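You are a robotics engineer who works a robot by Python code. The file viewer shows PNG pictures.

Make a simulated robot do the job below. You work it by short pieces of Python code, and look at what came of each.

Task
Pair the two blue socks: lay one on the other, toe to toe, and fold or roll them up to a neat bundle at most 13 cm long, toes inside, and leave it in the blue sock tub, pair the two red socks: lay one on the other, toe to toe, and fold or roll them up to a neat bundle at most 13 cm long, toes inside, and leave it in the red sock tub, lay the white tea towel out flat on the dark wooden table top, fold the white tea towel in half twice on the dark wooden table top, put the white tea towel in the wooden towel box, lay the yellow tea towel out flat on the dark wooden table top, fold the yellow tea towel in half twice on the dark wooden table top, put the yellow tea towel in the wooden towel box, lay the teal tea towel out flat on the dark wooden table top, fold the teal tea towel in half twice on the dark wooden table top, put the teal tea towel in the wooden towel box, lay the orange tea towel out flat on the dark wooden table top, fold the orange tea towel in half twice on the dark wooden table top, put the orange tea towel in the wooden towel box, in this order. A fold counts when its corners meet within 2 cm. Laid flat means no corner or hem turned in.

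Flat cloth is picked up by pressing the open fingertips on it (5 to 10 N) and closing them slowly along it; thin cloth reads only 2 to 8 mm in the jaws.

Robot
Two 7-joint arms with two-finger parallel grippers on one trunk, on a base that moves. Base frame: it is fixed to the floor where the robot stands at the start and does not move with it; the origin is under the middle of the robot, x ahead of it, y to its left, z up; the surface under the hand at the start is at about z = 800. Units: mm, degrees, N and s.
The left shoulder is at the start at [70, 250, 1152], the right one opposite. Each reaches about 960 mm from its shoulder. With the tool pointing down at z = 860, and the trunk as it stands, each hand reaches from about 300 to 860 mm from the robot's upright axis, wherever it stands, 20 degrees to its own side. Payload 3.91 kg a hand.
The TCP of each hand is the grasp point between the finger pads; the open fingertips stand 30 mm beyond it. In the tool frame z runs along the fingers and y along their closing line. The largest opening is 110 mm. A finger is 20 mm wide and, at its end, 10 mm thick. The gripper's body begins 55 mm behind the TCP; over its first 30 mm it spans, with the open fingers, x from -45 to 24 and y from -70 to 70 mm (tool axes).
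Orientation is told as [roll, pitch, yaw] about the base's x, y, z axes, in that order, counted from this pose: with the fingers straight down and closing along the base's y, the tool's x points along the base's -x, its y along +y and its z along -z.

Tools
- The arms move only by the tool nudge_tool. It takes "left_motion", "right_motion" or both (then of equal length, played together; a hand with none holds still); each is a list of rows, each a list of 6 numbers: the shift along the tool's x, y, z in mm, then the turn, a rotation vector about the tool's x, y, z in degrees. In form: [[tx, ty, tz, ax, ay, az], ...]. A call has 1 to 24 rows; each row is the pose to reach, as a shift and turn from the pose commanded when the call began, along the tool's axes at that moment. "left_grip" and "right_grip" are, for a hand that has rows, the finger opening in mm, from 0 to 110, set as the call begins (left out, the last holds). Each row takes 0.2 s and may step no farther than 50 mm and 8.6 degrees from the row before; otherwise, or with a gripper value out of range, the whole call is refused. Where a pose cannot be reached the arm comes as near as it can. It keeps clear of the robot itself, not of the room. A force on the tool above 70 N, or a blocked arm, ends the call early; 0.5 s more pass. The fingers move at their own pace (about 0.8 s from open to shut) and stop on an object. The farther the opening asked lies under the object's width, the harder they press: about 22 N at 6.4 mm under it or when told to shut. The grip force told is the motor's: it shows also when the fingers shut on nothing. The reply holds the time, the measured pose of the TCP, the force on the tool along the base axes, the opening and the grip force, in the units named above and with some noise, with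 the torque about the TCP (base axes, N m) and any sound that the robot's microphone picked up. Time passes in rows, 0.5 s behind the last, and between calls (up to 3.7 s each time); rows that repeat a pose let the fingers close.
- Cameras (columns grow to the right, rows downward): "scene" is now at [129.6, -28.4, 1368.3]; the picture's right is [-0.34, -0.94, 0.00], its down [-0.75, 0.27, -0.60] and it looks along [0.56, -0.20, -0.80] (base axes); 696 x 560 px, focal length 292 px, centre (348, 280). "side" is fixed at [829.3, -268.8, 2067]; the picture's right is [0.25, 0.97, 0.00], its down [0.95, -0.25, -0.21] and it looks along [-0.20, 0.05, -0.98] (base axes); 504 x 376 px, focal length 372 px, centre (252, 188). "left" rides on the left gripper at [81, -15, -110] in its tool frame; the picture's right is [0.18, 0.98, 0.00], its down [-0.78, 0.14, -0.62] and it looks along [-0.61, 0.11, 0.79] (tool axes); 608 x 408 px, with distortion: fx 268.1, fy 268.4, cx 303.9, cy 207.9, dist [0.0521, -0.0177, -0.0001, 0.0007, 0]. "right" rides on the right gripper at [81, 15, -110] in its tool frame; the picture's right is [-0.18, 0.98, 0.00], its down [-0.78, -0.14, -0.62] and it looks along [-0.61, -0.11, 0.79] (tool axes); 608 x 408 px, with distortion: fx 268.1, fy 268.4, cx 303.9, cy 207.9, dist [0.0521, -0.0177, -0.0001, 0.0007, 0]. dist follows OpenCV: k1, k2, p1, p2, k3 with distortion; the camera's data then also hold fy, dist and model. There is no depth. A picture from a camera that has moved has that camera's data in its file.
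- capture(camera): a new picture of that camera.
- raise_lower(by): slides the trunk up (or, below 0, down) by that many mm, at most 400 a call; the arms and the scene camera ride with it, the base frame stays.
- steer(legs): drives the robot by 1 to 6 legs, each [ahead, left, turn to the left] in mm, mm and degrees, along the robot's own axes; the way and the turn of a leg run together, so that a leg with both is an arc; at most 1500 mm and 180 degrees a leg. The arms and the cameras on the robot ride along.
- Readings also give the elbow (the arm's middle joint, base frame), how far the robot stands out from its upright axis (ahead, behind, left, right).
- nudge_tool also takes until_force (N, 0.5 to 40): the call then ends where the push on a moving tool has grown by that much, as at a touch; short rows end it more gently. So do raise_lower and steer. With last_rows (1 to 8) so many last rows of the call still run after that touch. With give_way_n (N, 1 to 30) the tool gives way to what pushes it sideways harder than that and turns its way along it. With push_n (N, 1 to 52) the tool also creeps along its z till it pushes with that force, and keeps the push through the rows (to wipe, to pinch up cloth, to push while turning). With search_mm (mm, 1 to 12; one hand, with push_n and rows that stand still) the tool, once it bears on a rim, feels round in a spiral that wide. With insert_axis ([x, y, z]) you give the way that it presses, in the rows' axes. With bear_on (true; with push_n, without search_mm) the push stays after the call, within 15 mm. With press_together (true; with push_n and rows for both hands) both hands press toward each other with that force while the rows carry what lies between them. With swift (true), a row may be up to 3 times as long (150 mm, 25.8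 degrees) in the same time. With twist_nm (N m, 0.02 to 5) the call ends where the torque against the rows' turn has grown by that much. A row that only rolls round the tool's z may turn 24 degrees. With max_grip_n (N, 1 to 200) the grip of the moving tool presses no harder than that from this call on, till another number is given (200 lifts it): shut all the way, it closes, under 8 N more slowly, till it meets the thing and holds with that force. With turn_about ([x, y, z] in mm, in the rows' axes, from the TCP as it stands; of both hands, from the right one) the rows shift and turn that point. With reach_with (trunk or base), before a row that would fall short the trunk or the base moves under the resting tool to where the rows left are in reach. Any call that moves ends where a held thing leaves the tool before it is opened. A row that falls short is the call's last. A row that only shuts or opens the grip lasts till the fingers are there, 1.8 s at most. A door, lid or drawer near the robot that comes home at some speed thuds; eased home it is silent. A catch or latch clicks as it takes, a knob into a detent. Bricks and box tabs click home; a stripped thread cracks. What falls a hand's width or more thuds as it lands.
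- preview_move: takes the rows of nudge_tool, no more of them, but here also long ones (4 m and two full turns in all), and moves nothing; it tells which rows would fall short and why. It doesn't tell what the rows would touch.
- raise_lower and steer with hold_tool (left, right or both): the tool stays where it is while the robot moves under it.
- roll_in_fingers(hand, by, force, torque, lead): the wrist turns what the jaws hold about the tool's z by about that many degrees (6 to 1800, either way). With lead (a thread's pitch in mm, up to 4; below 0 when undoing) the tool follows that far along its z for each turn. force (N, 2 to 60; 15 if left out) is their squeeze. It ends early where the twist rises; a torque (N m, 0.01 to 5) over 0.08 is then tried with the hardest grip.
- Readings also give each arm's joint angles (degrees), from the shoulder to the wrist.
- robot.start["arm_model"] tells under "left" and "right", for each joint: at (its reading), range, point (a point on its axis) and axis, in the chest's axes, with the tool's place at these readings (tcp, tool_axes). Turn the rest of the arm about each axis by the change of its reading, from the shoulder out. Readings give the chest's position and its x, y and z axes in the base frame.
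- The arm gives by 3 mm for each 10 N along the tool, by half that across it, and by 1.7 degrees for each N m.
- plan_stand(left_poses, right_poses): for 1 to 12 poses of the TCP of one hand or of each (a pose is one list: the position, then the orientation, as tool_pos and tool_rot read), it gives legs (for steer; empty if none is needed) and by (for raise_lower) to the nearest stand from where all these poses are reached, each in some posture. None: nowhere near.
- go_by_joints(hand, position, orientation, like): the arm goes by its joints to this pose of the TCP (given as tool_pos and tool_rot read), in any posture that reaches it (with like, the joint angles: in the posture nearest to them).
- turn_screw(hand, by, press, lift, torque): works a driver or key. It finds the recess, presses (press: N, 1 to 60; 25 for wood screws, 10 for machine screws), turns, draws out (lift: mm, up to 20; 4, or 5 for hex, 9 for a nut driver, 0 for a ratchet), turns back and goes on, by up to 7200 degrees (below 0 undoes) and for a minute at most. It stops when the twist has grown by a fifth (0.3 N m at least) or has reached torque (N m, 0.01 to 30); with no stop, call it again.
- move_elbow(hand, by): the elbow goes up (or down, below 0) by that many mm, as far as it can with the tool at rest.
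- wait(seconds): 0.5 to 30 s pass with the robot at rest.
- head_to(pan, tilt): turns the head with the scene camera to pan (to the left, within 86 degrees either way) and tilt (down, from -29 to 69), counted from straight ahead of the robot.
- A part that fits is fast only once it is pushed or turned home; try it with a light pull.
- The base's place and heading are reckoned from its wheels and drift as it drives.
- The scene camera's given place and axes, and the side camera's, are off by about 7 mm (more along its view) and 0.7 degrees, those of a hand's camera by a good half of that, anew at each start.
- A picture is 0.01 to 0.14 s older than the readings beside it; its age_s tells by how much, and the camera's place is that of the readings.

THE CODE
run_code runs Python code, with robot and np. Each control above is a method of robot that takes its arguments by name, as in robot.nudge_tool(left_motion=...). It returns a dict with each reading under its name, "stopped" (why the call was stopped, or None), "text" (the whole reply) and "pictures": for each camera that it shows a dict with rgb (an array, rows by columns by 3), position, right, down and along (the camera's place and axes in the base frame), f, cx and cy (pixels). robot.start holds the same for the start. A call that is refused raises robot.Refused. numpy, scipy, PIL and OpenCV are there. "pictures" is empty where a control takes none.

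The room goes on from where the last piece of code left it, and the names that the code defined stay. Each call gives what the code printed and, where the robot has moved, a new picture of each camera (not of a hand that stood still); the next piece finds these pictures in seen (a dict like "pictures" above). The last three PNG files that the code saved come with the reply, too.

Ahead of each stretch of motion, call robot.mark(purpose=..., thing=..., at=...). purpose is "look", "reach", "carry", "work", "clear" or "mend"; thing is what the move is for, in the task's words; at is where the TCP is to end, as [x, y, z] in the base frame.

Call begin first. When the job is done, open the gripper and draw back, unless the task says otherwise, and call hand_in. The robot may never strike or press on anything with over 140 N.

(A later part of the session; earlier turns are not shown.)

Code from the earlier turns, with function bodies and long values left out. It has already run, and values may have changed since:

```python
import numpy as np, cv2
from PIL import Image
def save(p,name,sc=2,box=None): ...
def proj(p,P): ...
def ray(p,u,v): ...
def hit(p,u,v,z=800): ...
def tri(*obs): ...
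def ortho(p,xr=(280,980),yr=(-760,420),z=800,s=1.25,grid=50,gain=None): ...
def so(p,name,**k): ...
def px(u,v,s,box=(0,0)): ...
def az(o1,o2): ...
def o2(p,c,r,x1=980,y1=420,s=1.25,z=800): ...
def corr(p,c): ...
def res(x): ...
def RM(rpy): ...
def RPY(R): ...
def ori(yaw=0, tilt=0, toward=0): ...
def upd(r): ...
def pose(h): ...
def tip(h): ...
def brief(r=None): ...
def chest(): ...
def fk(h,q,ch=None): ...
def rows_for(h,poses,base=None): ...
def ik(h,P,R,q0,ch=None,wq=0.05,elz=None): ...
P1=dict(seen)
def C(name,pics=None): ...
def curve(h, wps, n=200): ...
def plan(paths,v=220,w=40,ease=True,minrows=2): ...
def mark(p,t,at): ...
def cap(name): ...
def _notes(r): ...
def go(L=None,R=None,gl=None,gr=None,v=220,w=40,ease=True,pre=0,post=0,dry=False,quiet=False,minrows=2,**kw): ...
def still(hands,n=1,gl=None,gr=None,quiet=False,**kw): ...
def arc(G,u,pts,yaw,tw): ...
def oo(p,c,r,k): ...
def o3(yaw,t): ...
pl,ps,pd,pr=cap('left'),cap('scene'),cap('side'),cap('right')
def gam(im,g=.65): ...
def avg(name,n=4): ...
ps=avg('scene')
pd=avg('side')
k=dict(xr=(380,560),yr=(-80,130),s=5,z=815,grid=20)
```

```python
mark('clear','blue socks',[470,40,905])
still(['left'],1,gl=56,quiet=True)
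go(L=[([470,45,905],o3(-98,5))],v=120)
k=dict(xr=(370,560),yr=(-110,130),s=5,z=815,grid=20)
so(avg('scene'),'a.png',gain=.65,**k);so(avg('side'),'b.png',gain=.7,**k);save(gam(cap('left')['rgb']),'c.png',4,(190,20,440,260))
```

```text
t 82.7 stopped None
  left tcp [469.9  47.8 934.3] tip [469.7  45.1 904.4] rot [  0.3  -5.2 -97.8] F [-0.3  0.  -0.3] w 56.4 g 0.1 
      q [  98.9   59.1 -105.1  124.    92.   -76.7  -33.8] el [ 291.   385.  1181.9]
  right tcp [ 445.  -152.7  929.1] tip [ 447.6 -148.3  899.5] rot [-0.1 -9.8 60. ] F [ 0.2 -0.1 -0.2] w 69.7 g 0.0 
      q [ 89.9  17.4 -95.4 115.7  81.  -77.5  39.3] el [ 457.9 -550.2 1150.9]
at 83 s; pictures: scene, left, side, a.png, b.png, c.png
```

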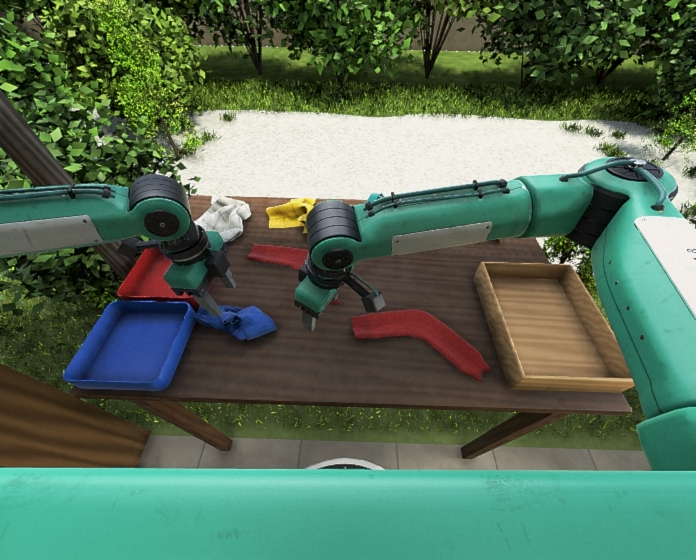

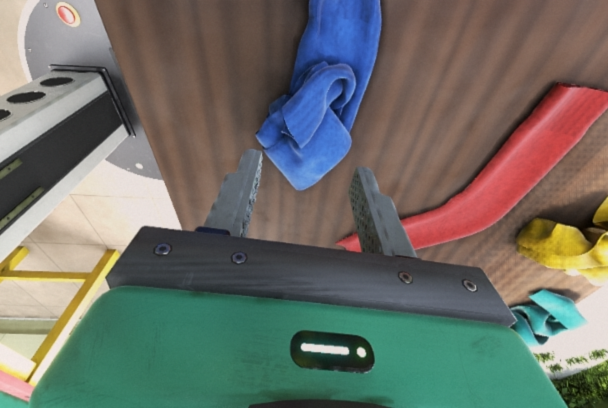

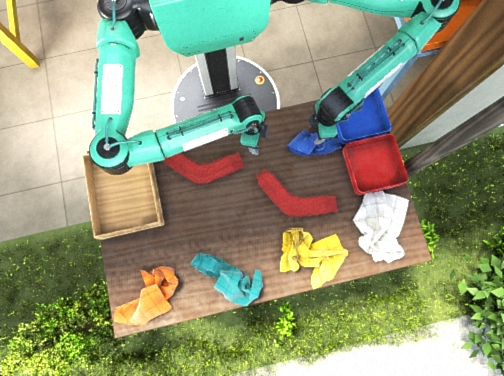

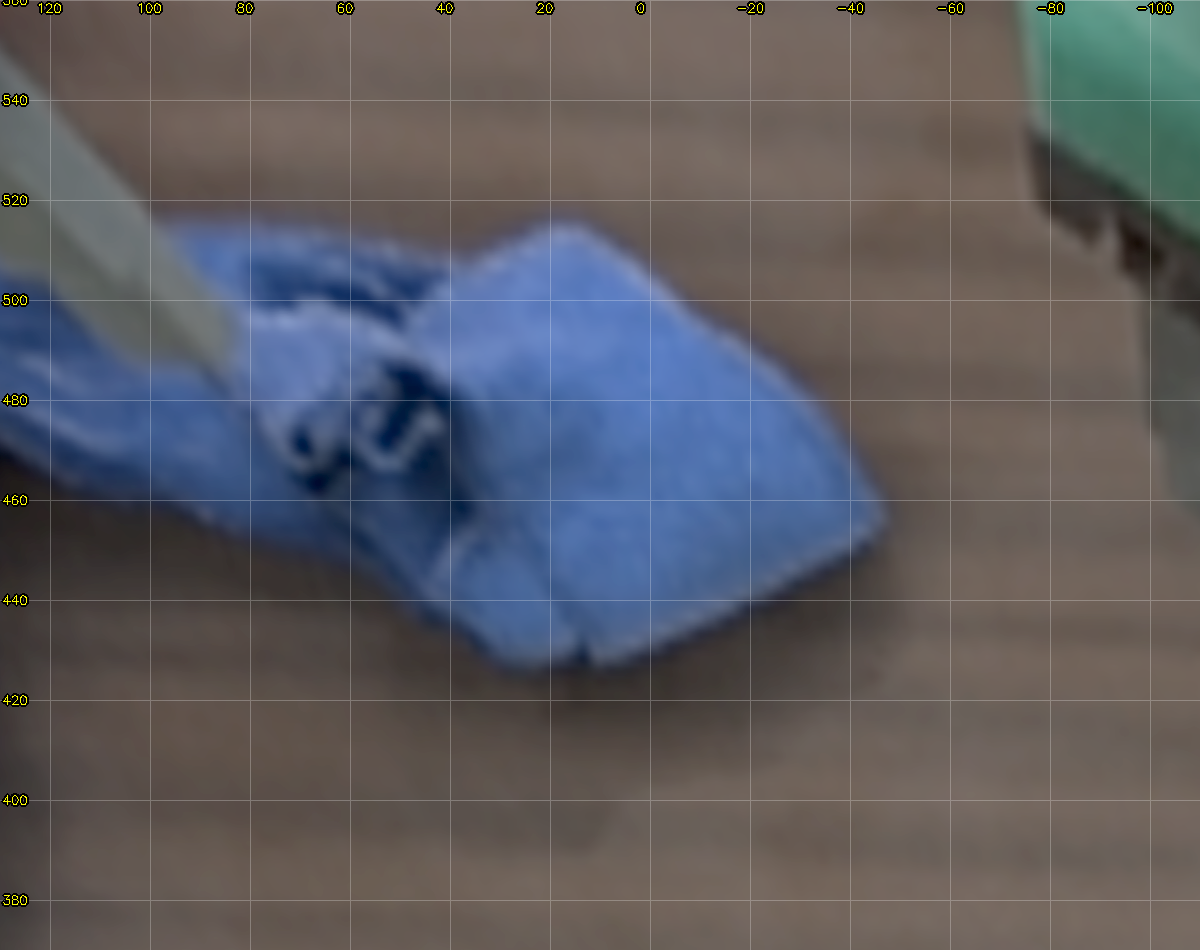

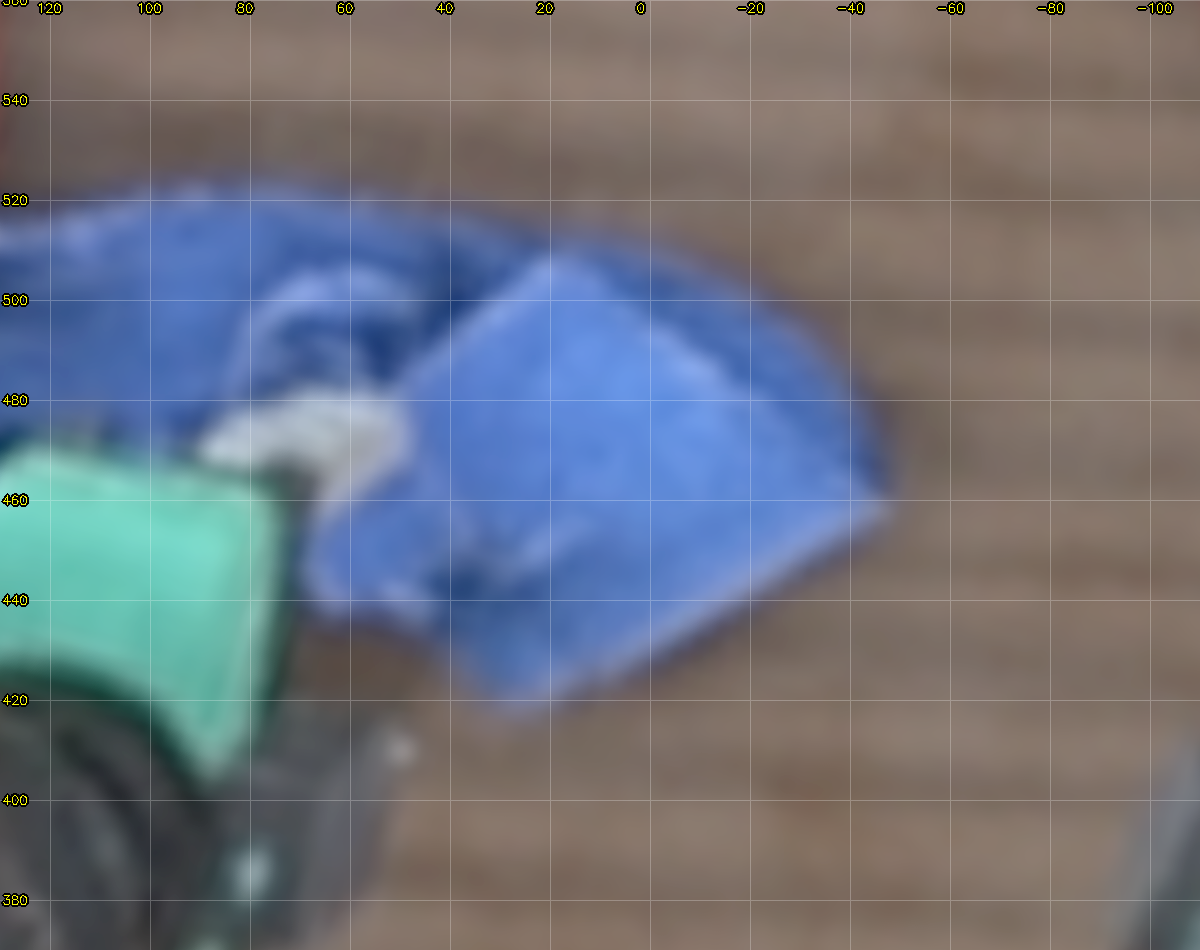

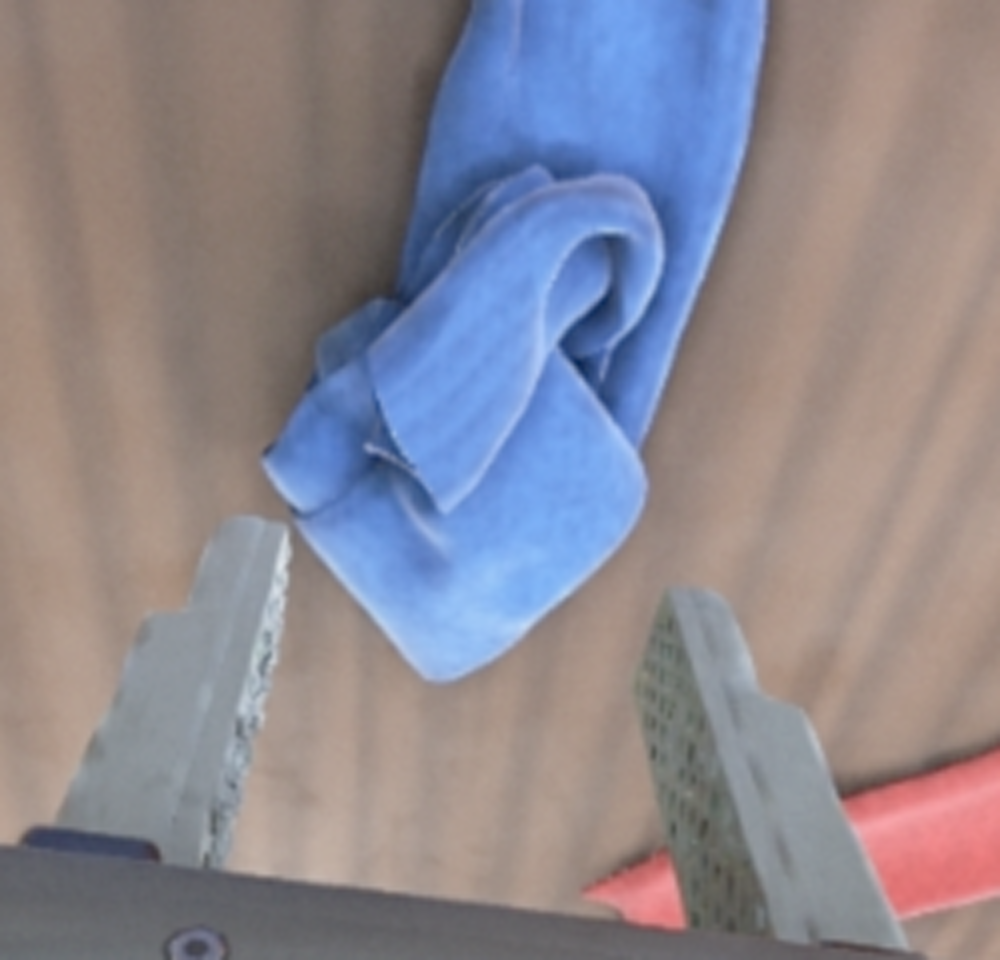

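```python
pl,ps,pd,pr=avg('left'),avg('scene'),avg('side'),avg('right')
save(gam(ps['rgb']),'a.png',11,(175,285,285,355));save(gam(pd['rgb']),'b.png',15,(280,115,360,170));save(gam(pr['rgb']),'c.png',4,(300,150,580,320))
```

```text
at 83 s; pictures: a.png, b.png, c.png
```

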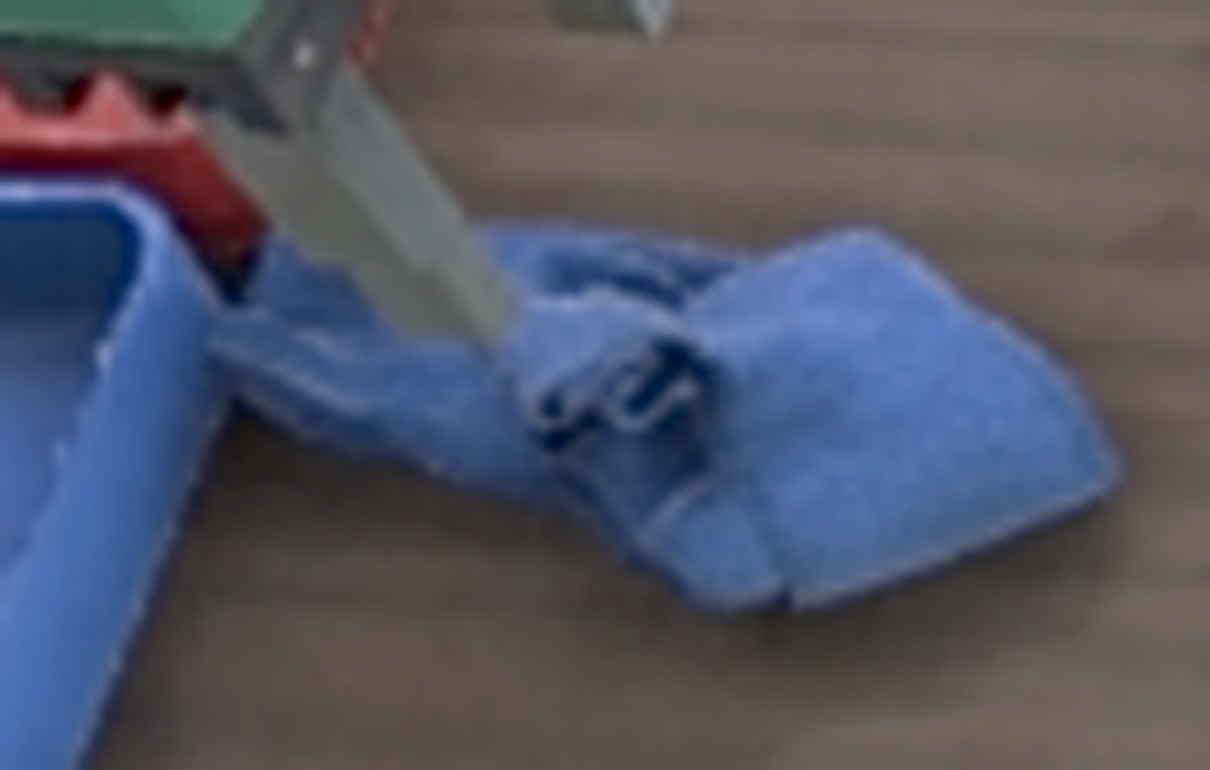

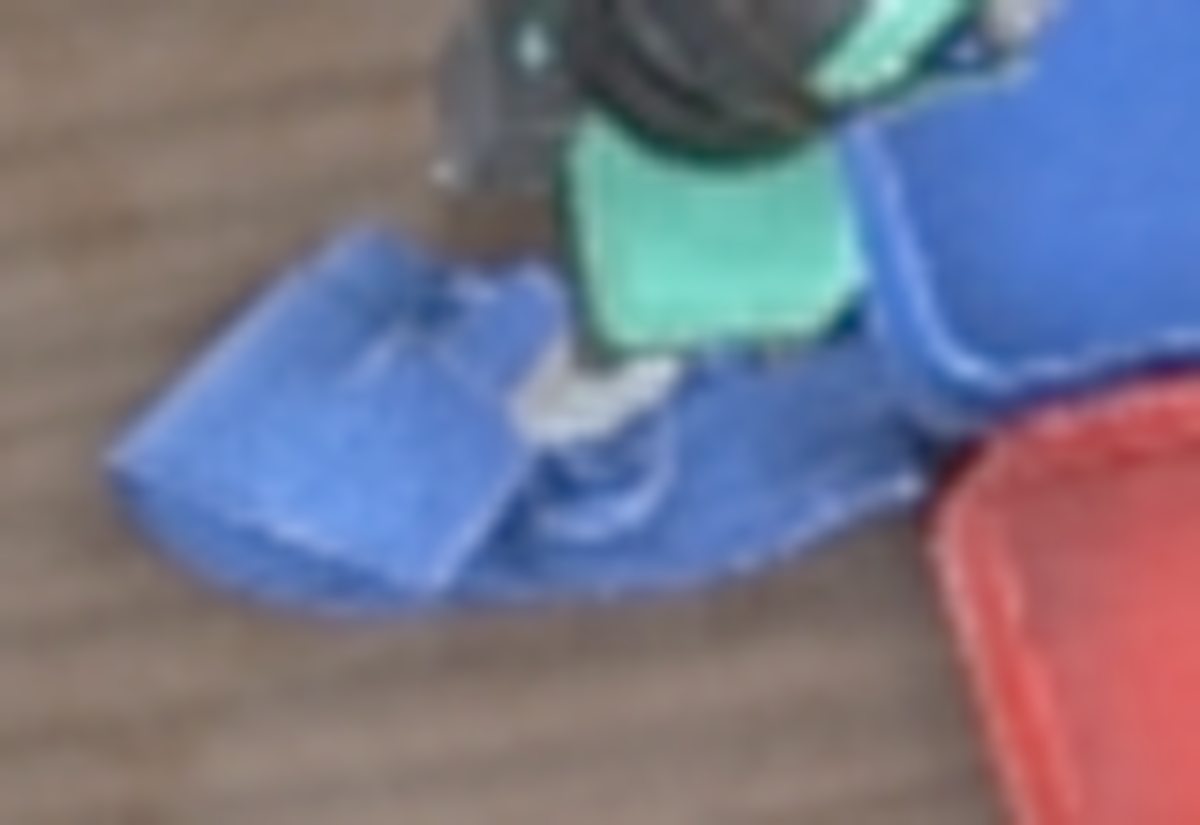

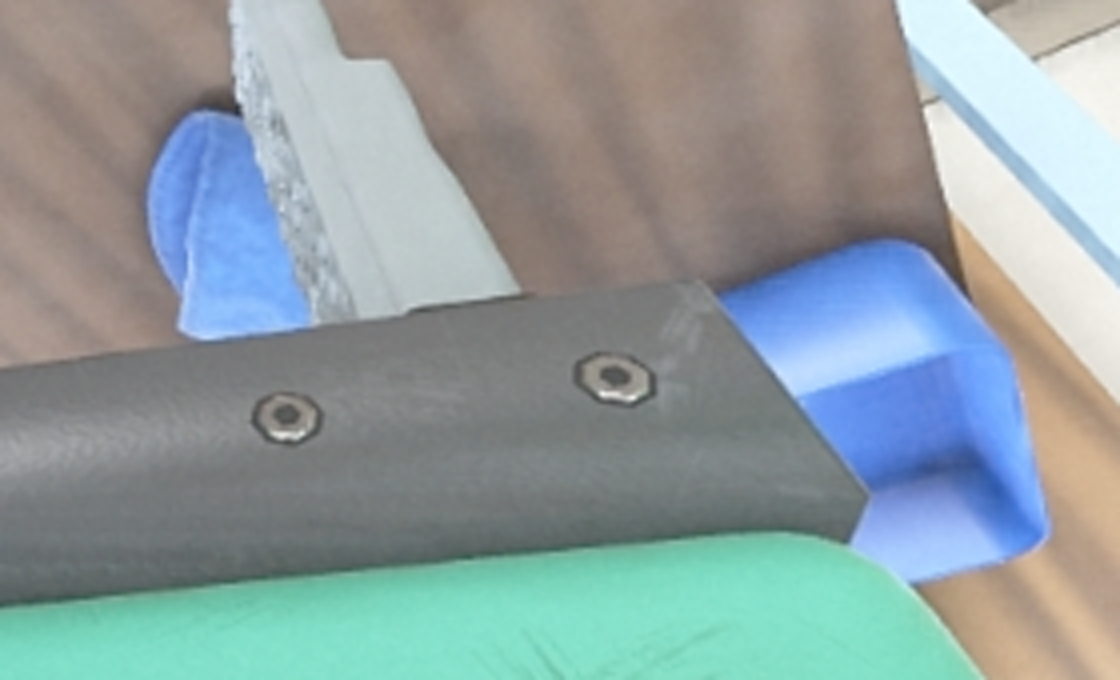

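```python
mark('mend','blue socks',[470,4,803])
go(L=[([470,20,895],o3(-94,-8)),([470,2,850],o3(-90,-22)),([470,4,818],o3(-90,-25))],R=[([445,-280,930],o3(52,4)),([440,-400,935],ori(46)),([438,-420,935],ori(45))],gl=102,v=200,quiet=True)
go(L=[([470,4,792],None)],v=40,ease=False,until_force=2.5,quiet=True);print(tip('left'))
still(['left'],1,gl=0)
save(gam(cap('left')['rgb']),'c.png',3,(150,0,470,260))
```

```text
NOTE ["stopped in row 4 (left hand): the force on the tool changed by as much as was asked; the commanded pose now lies on the row's line, as far along as the tool got"]
[470.1   3.8 803.5]
t 89.0 stopped None
  left tcp [469.8  -8.5 831.1] tip [469.7   4.3 804. ] rot [ -0.2  25.3 -90.2] F [ 0.5 -0.2  1.7] w 9.4 g 21.9 
      q [  92.5   31.5 -117.   115.5   78.4  -91.1   -4.2] el [ 420.9  245.1 1157.9]
  right tcp [ 438.6 -420.6  964.4] tip [ 438.7 -420.6  934.4] rot [-0.1 -0.2 45. ] F [-0.1 -0.1  0.1] w 69.7 g 0.1 
      q [ 95.6  55.9 -95.6 129.7  91.4 -87.1  28.5] el [ 309.8 -768.9 1173.9]
at 89 s; pictures: scene, right, left, side, c.png
```

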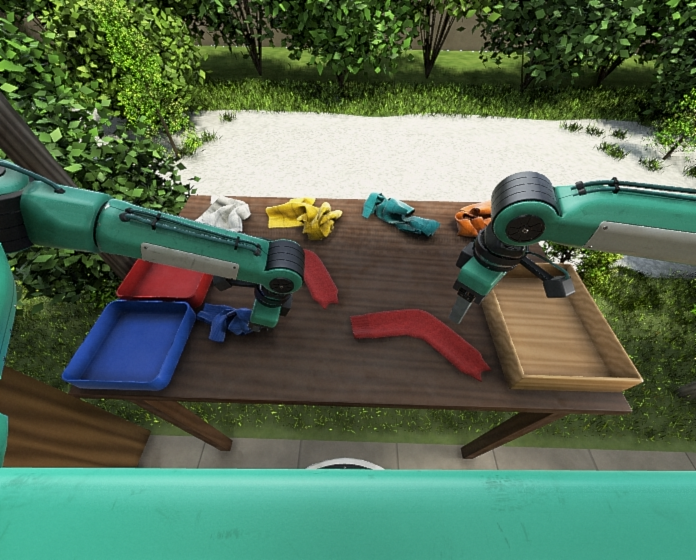

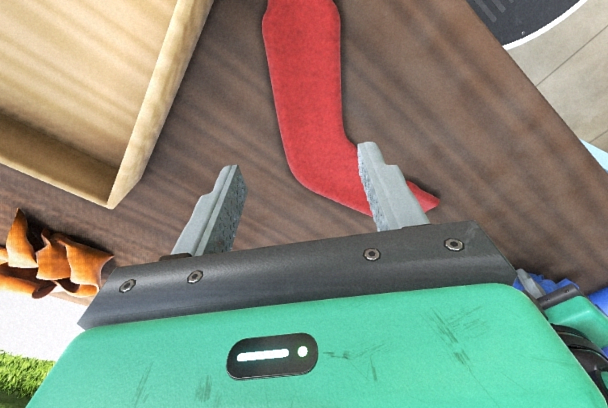

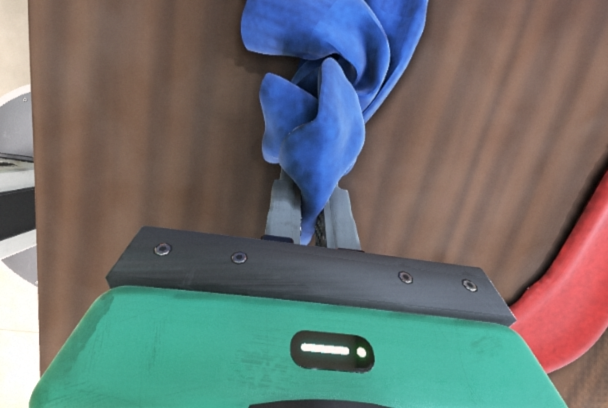

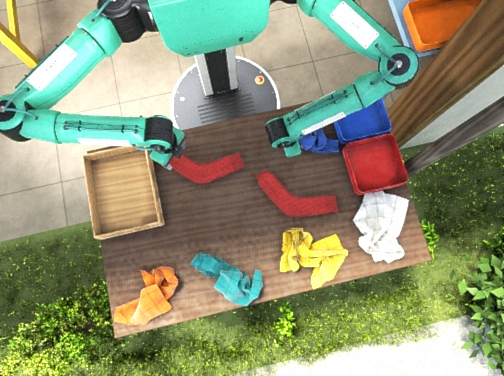

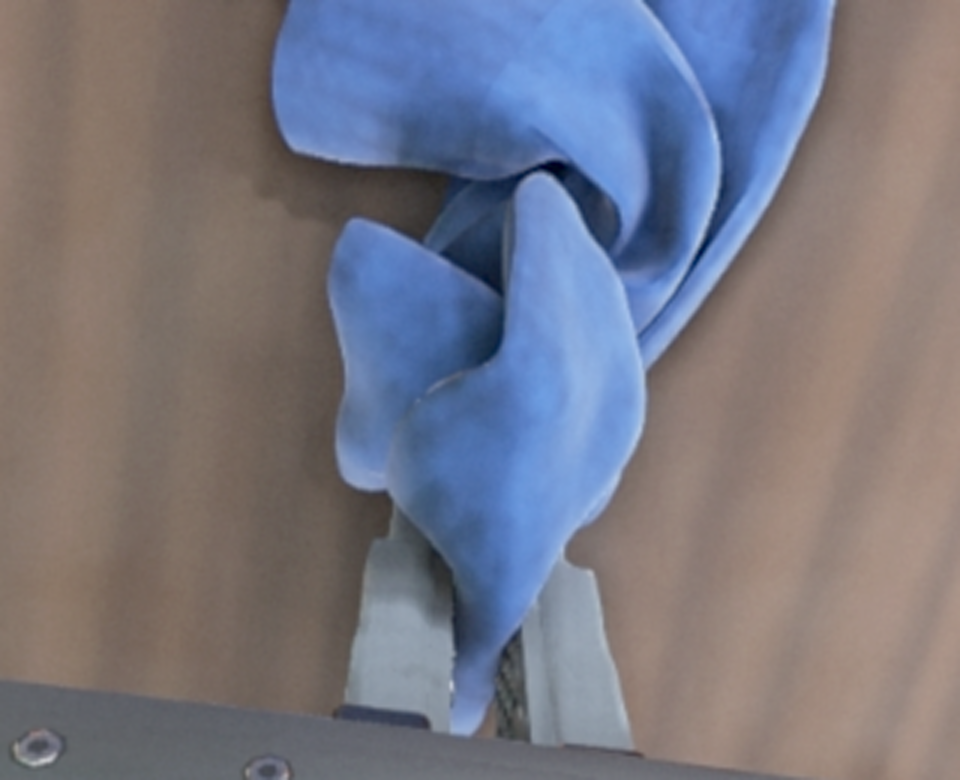

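```python
mark('mend','blue socks',[450,20,965])
go(L=[([468,0,860],o3(-90,-10)),([460,10,925],o3(-90,18)),([450,20,965],o3(-90,38))],v=160)
pl,ps,pd,pr=cap('left'),avg('scene'),avg('side'),cap('right')
save(gam(ps['rgb']),'a.png',7,(150,220,310,360));save(gam(pd['rgb']),'b.png',10,(260,90,370,180));save(gam(pl['rgb']),'c.png',3,(150,0,470,260))
```

```text
t 91.4 stopped None
  left tcp [450.1  39.4 987.7] tip [450.2  20.9 964.1] rot [  0.1 -38.  -89.9] F [-0.7  0.5  0.2] w 9.1 g 21.5 
      q [ 93.2  74.3 -95.8 125.3 115.7 -58.7 -47.1] el [ 198.   431.  1157.1]
  right tcp [ 439.  -419.6  964.8] tip [ 439.1 -419.6  934.8] rot [-0.1 -0.2 45. ] F [-0.1  0.   0.1] w 69.7 g 0.0 
      q [ 95.5  55.9 -95.6 129.5  91.4 -87.   28.4] el [ 309.8 -768.9 1173.9]
at 92 s; pictures: scene, left, side, a.png, b.png, c.png
```

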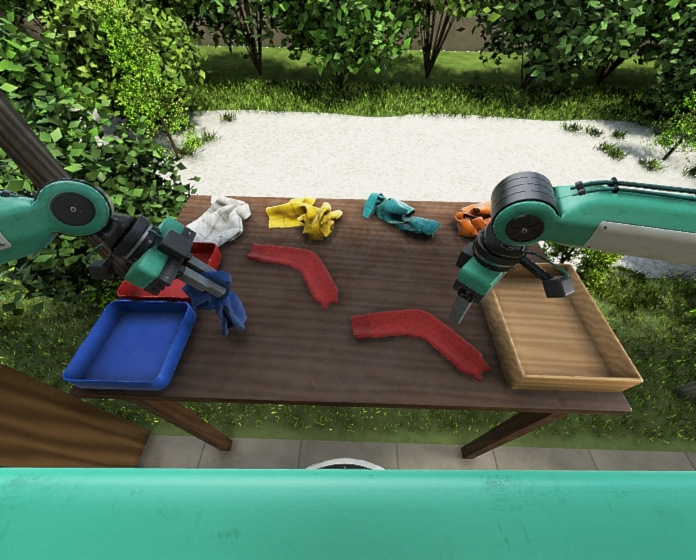

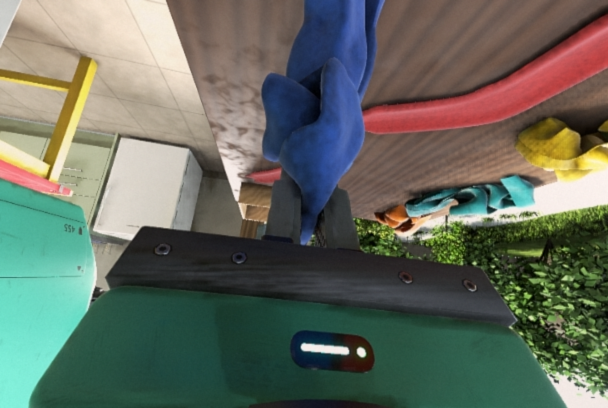

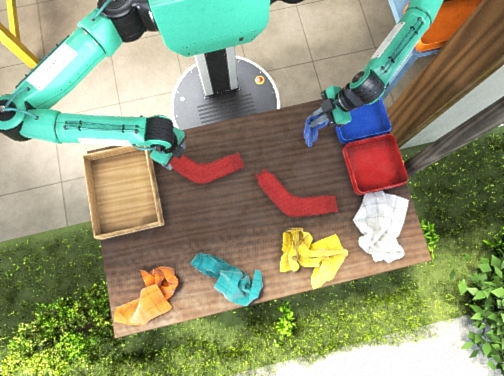

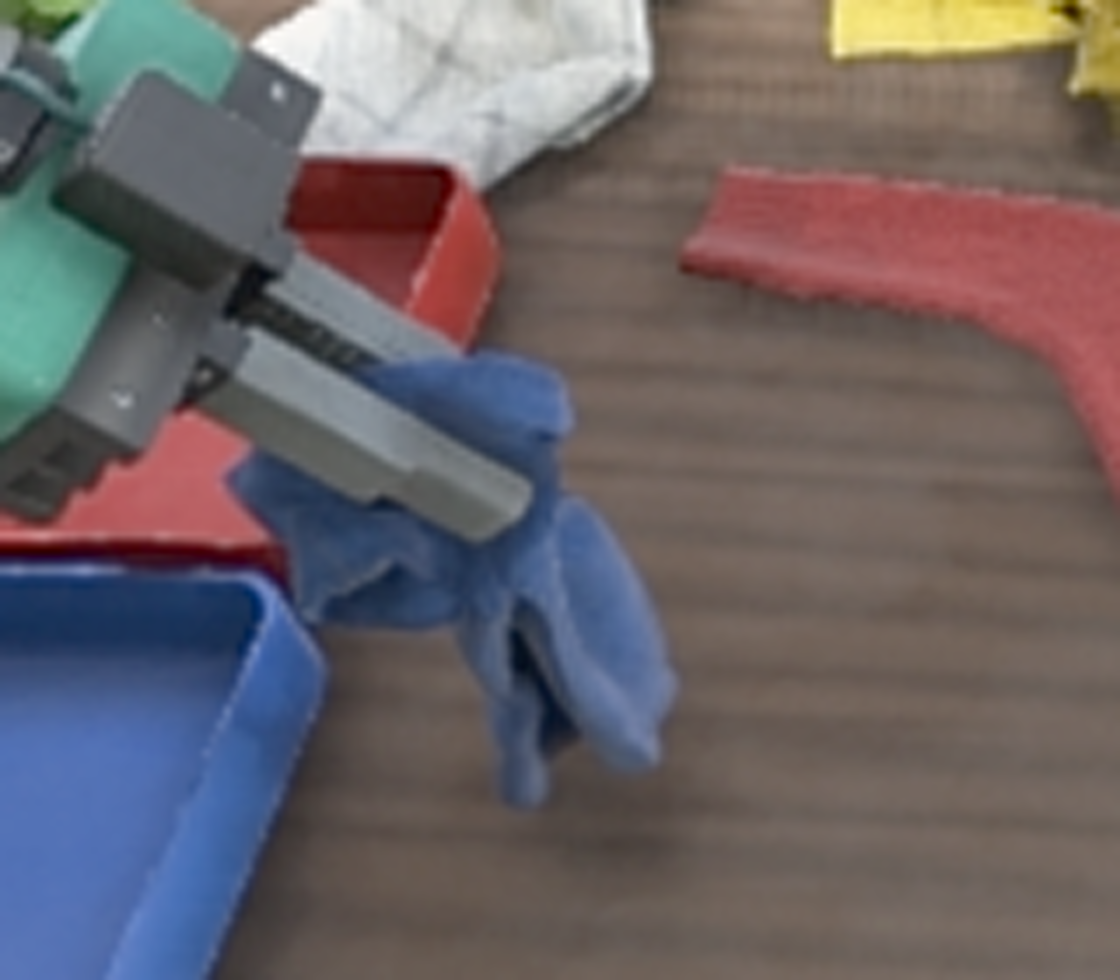

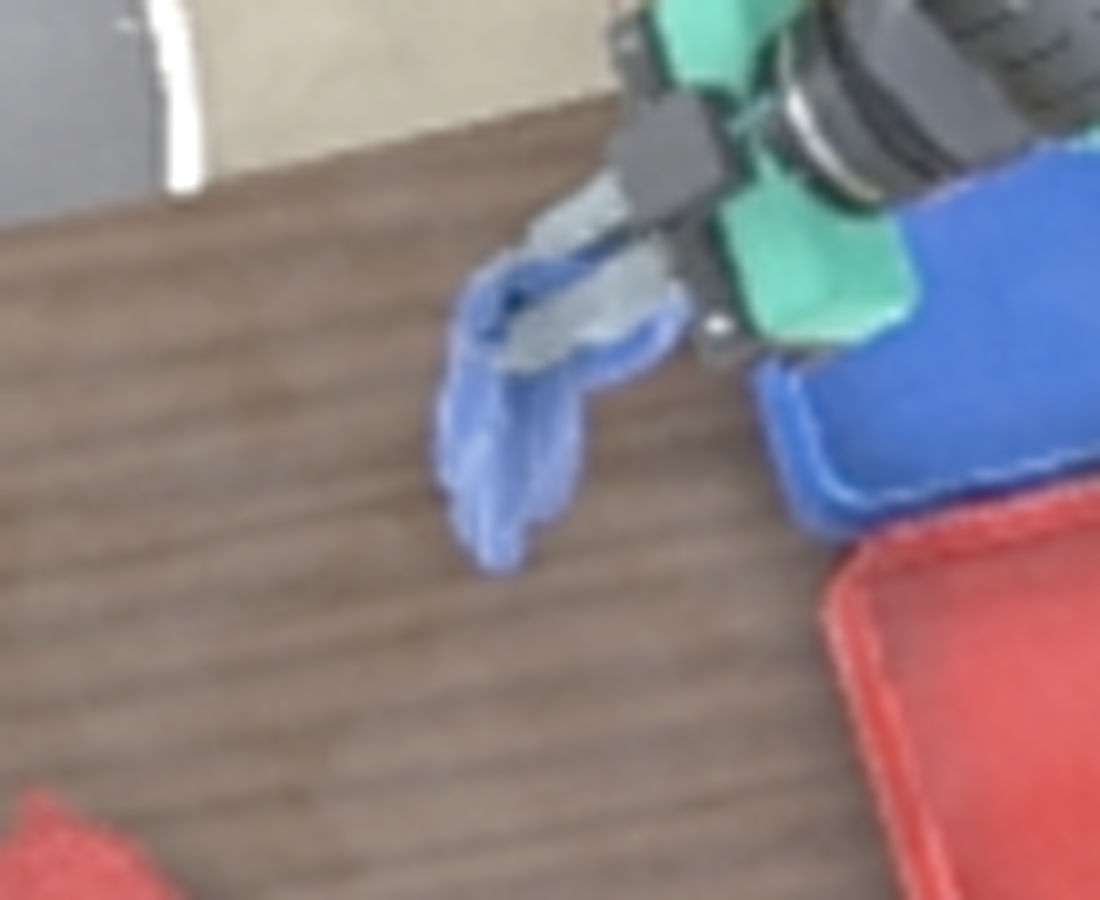

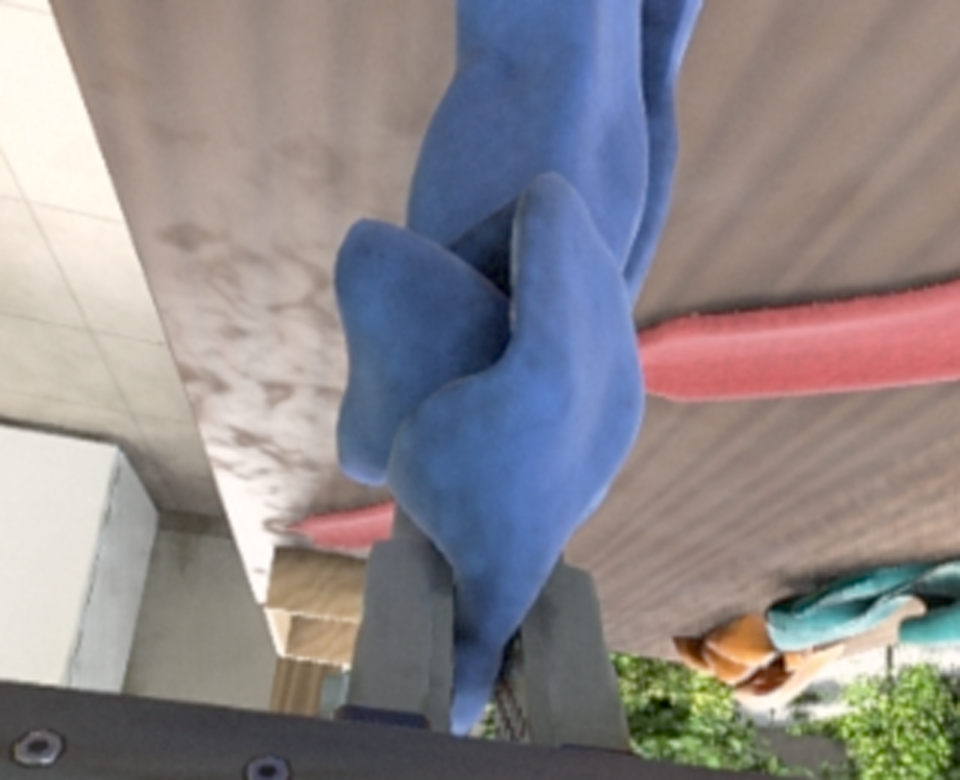

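```python
print(tri((ps,*px(575,740,7,(150,220))),(pd,*px(505,572,10,(260,90)))))
print(tri((ps,*px(525,805,7,(150,220))),(pd,*px(545,500,10,(260,90)))))
print(tri((ps,*px(650,765,7,(150,220))),(pd,*px(460,490,10,(260,90)))))
print('rim',tri((ps,*px(255,580,7,(150,220))),(pd,*px(840,495,10,(260,90)))))
k=dict(xr=(300,720),yr=(100,380),s=2.5,z=850,grid=20)
a=ortho(C('scene',P1),**k);b=ortho(C('side',P1),**k);Image.fromarray(np.hstack([a,b])).save('a.png')
```

```text
(array([475.3,  48.6, 792. ]), [11.84648968971528, 11.8464896897152])
(array([453.3,  65.8, 788.1]), [6.421636019269232, 6.421636019269202])
(array([452.1,  24.7, 815.6]), [0.43584276484705997, 0.43584276484713763])
rim (array([496.3, 145.2, 850. ]), [2.857677897502831, 2.857677897503076])
at 92 s; pictures: a.png
```

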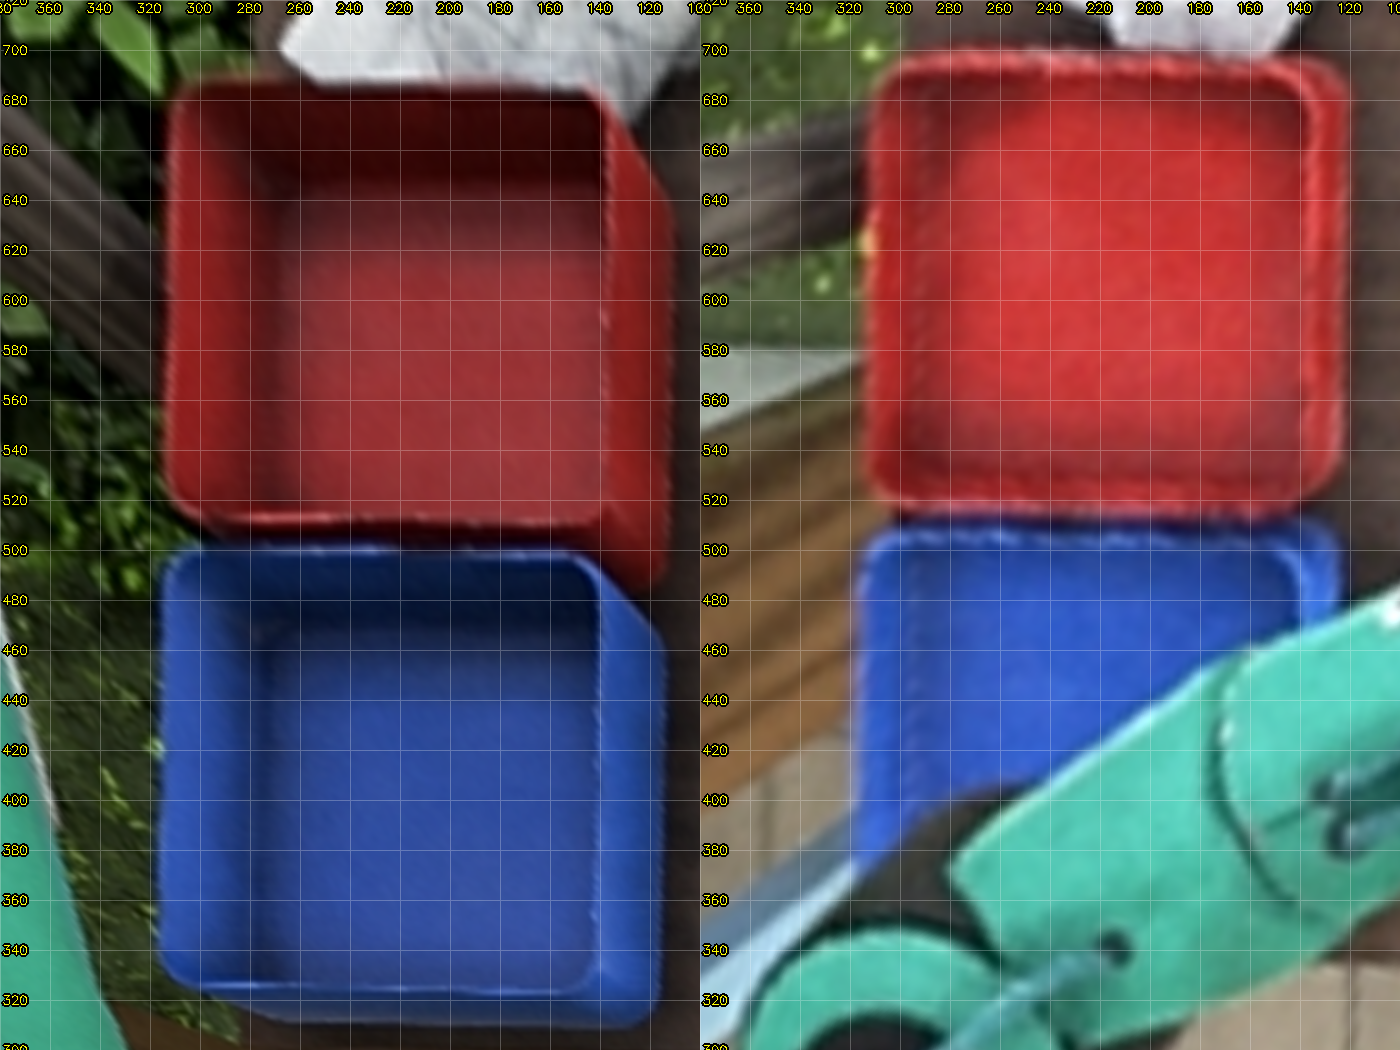

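```python
mark('carry','blue socks',[415,255,872])
wp=[([435,70,1020],o3(-90,36)),([416,162,1015],o3(-90,32)),([414,168,950],o3(-90,32)),([414,212,908],o3(-90,26)),([414,255,872],o3(-90,10))]
r=go(L=wp,dry=True)
if 'every row' in r['text']:
    go(L=wp,v=150)
    pl,ps,pd=cap('left'),avg('scene'),avg('side')
    save(gam(ps['rgb']),'a.png',7,(50,260,220,400));save(gam(pd['rgb']),'b.png',10,(310,70,410,160));save(gam(pl['rgb']),'c.png',3,(150,0,470,260))
```

```text
11 rows; every row is in reach
t 96.1 stopped None
  left tcp [414.3 259.3 900.7] tip [414.3 253.9 871.2] rot [  0.1 -10.3 -90.2] F [-0.3  0.1 -0.1] w 9.1 g 21.7 
      q [ 83.3  91.2 -93.7 119.7  94.1 -75.9 -63.1] el [  82.1  451.9 1149.9]
  right tcp [ 438.8 -419.1  965. ] tip [ 438.9 -419.1  935. ] rot [-0.1 -0.2 45. ] F [-0.2  0.2 -0.2] w 69.7 g 0.1 
      q [ 95.5  55.9 -95.6 129.5  91.4 -87.   28.4] el [ 309.8 -768.9 1173.9]
at 96 s; pictures: scene, left, side, a.png, b.png, c.png
```

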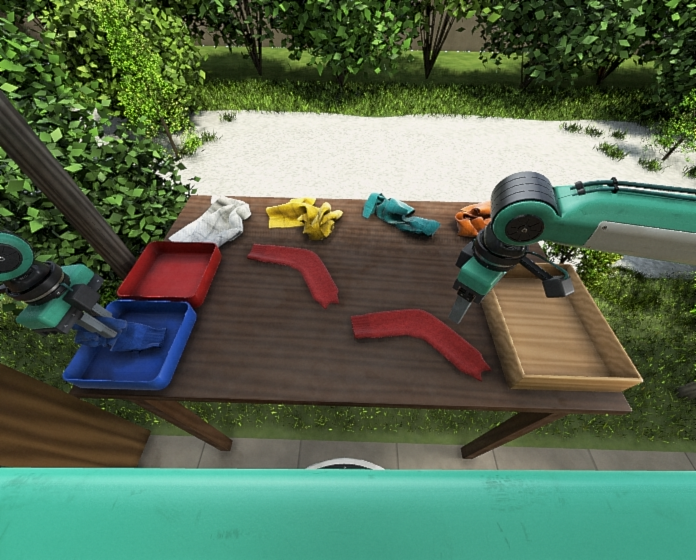

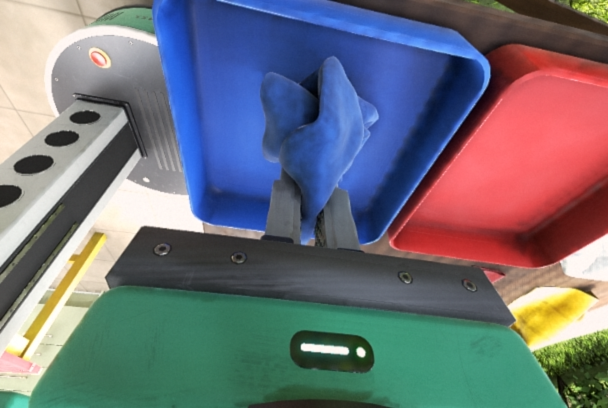

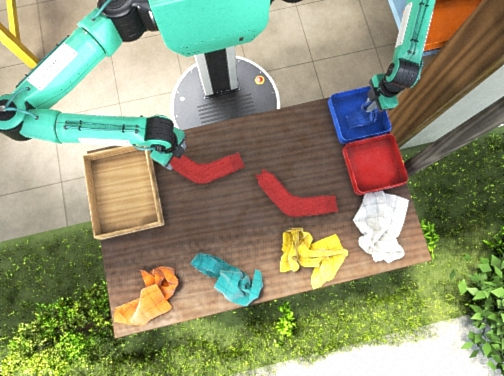

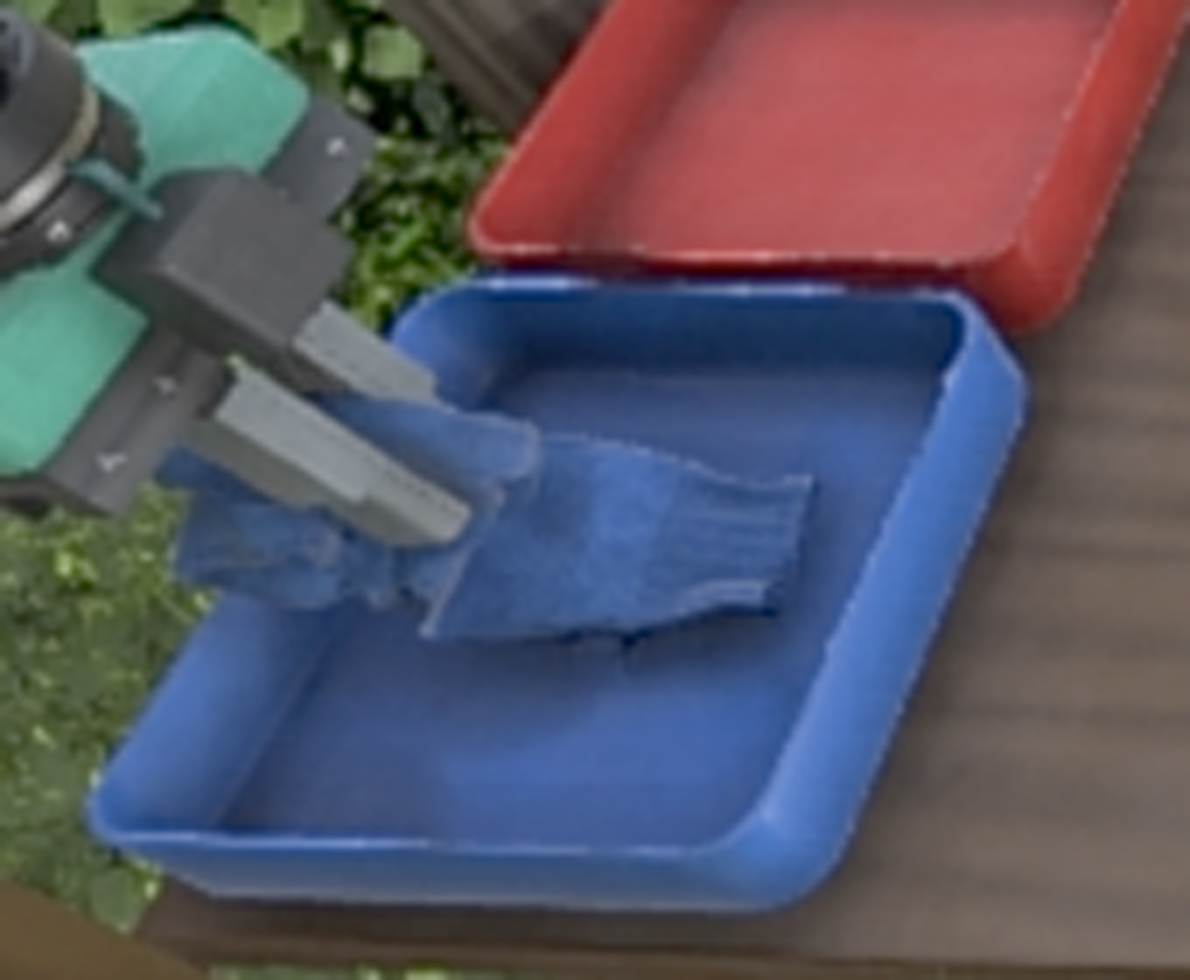

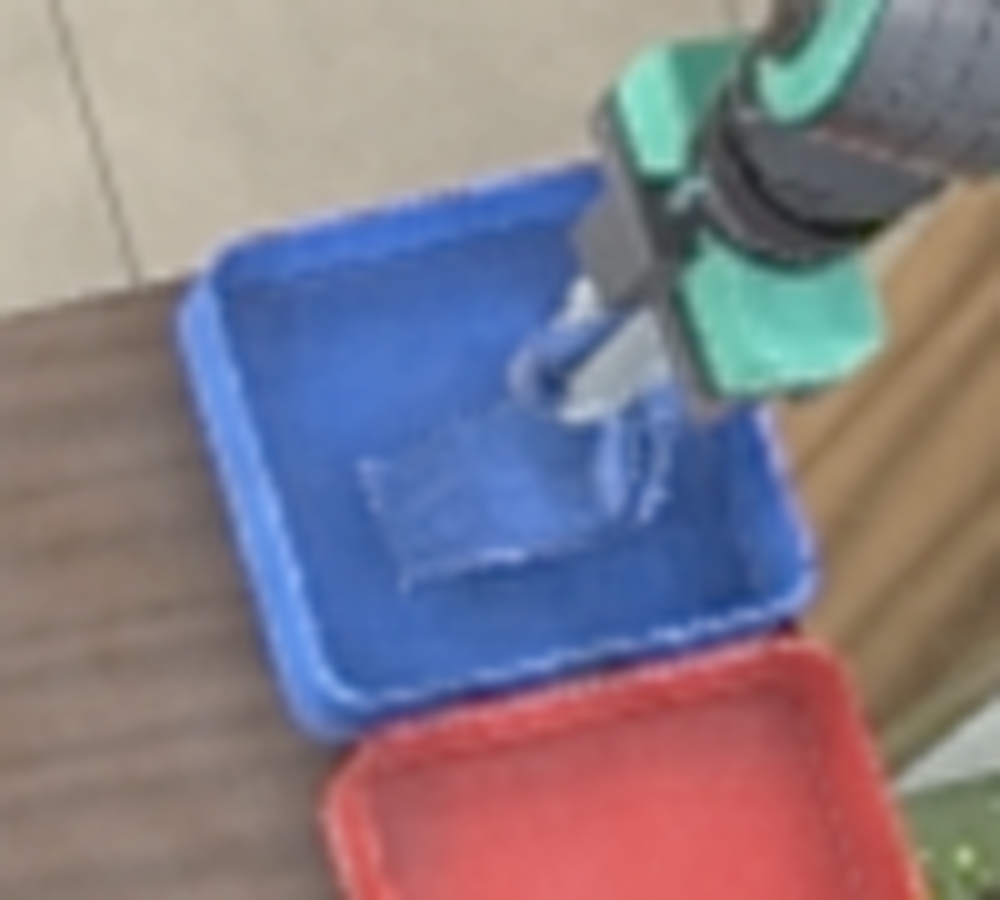

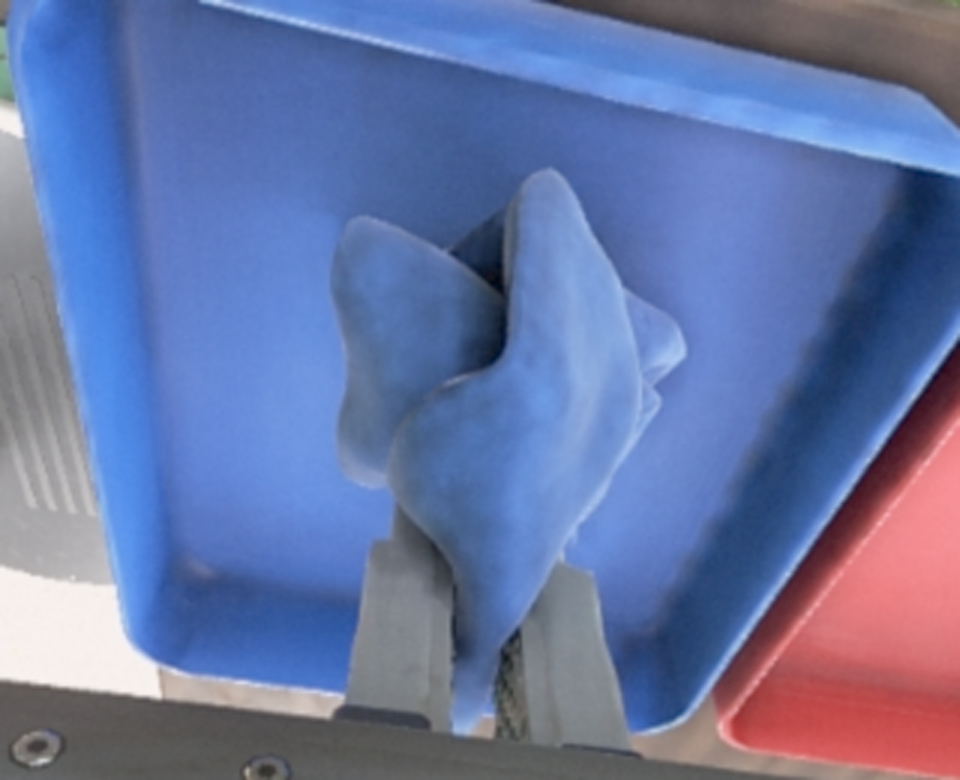

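```python
mark('carry','blue socks',[421,228,820])
go(L=[([418,244,846],o3(-90,-10)),([421,228,820],o3(-90,-25))],v=80)
save(gam(avg('scene')['rgb']),'c.png',7,(50,260,220,400))
mark('clear','blue socks',[440,170,930])
still(['left'],1,gl=80,quiet=True)
go(L=[([421,212,870],None),([440,170,935],o3(-90,-10))],v=150)
pl,ps,pd=cap('left'),avg('scene'),avg('side')
save(gam(ps['rgb']),'a.png',7,(50,260,220,400));save(gam(pl['rgb']),'b.png',3,(130,0,470,260))
```

```text
t 98.3 stopped None
  left tcp [420.6 216.2 847.5] tip [420.6 229.  820.4] rot [ -0.1  25.2 -90.1] F [ 0.5  0.1 -0.4] w 9.1 g 21.5 
      q [  83.8   71.5 -106.5  127.    61.3  -95.1  -30.7] el [ 214.1  424.9 1131.2]
  right tcp [ 438.7 -419.5  964.9] tip [ 438.8 -419.5  934.9] rot [-0.1 -0.2 45. ] F [0.  0.1 0. ] w 69.7 g 0.1 
      q [ 95.2  55.9 -95.2 129.6  91.3 -87.2  28.5] el [ 310.  -768.8 1171.9]
t 101.1 stopped None
  left tcp [440.2 164.2 964.9] tip [440.2 169.5 935.4] rot [  0.   10.1 -89.7] F [ 0.2  0.2 -0.4] w 80.1 g 0.1 
      q [ 93.7  72.  -94.4 127.9  84.6 -97.  -34.1] el [ 213.  426. 1162.]
  right tcp [ 438.9 -419.6  964.8] tip [ 439.  -419.6  934.8] rot [-0.1 -0.2 45. ] F [ 0.2 -0.1  0. ] w 69.7 g 0.1 
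      q [ 94.5  55.9 -94.8 129.6  90.9 -87.4  28.5] el [ 310.  -768.8 1171.9]
at 101 s; pictures: scene, left, side, c.png, a.png, b.png
```

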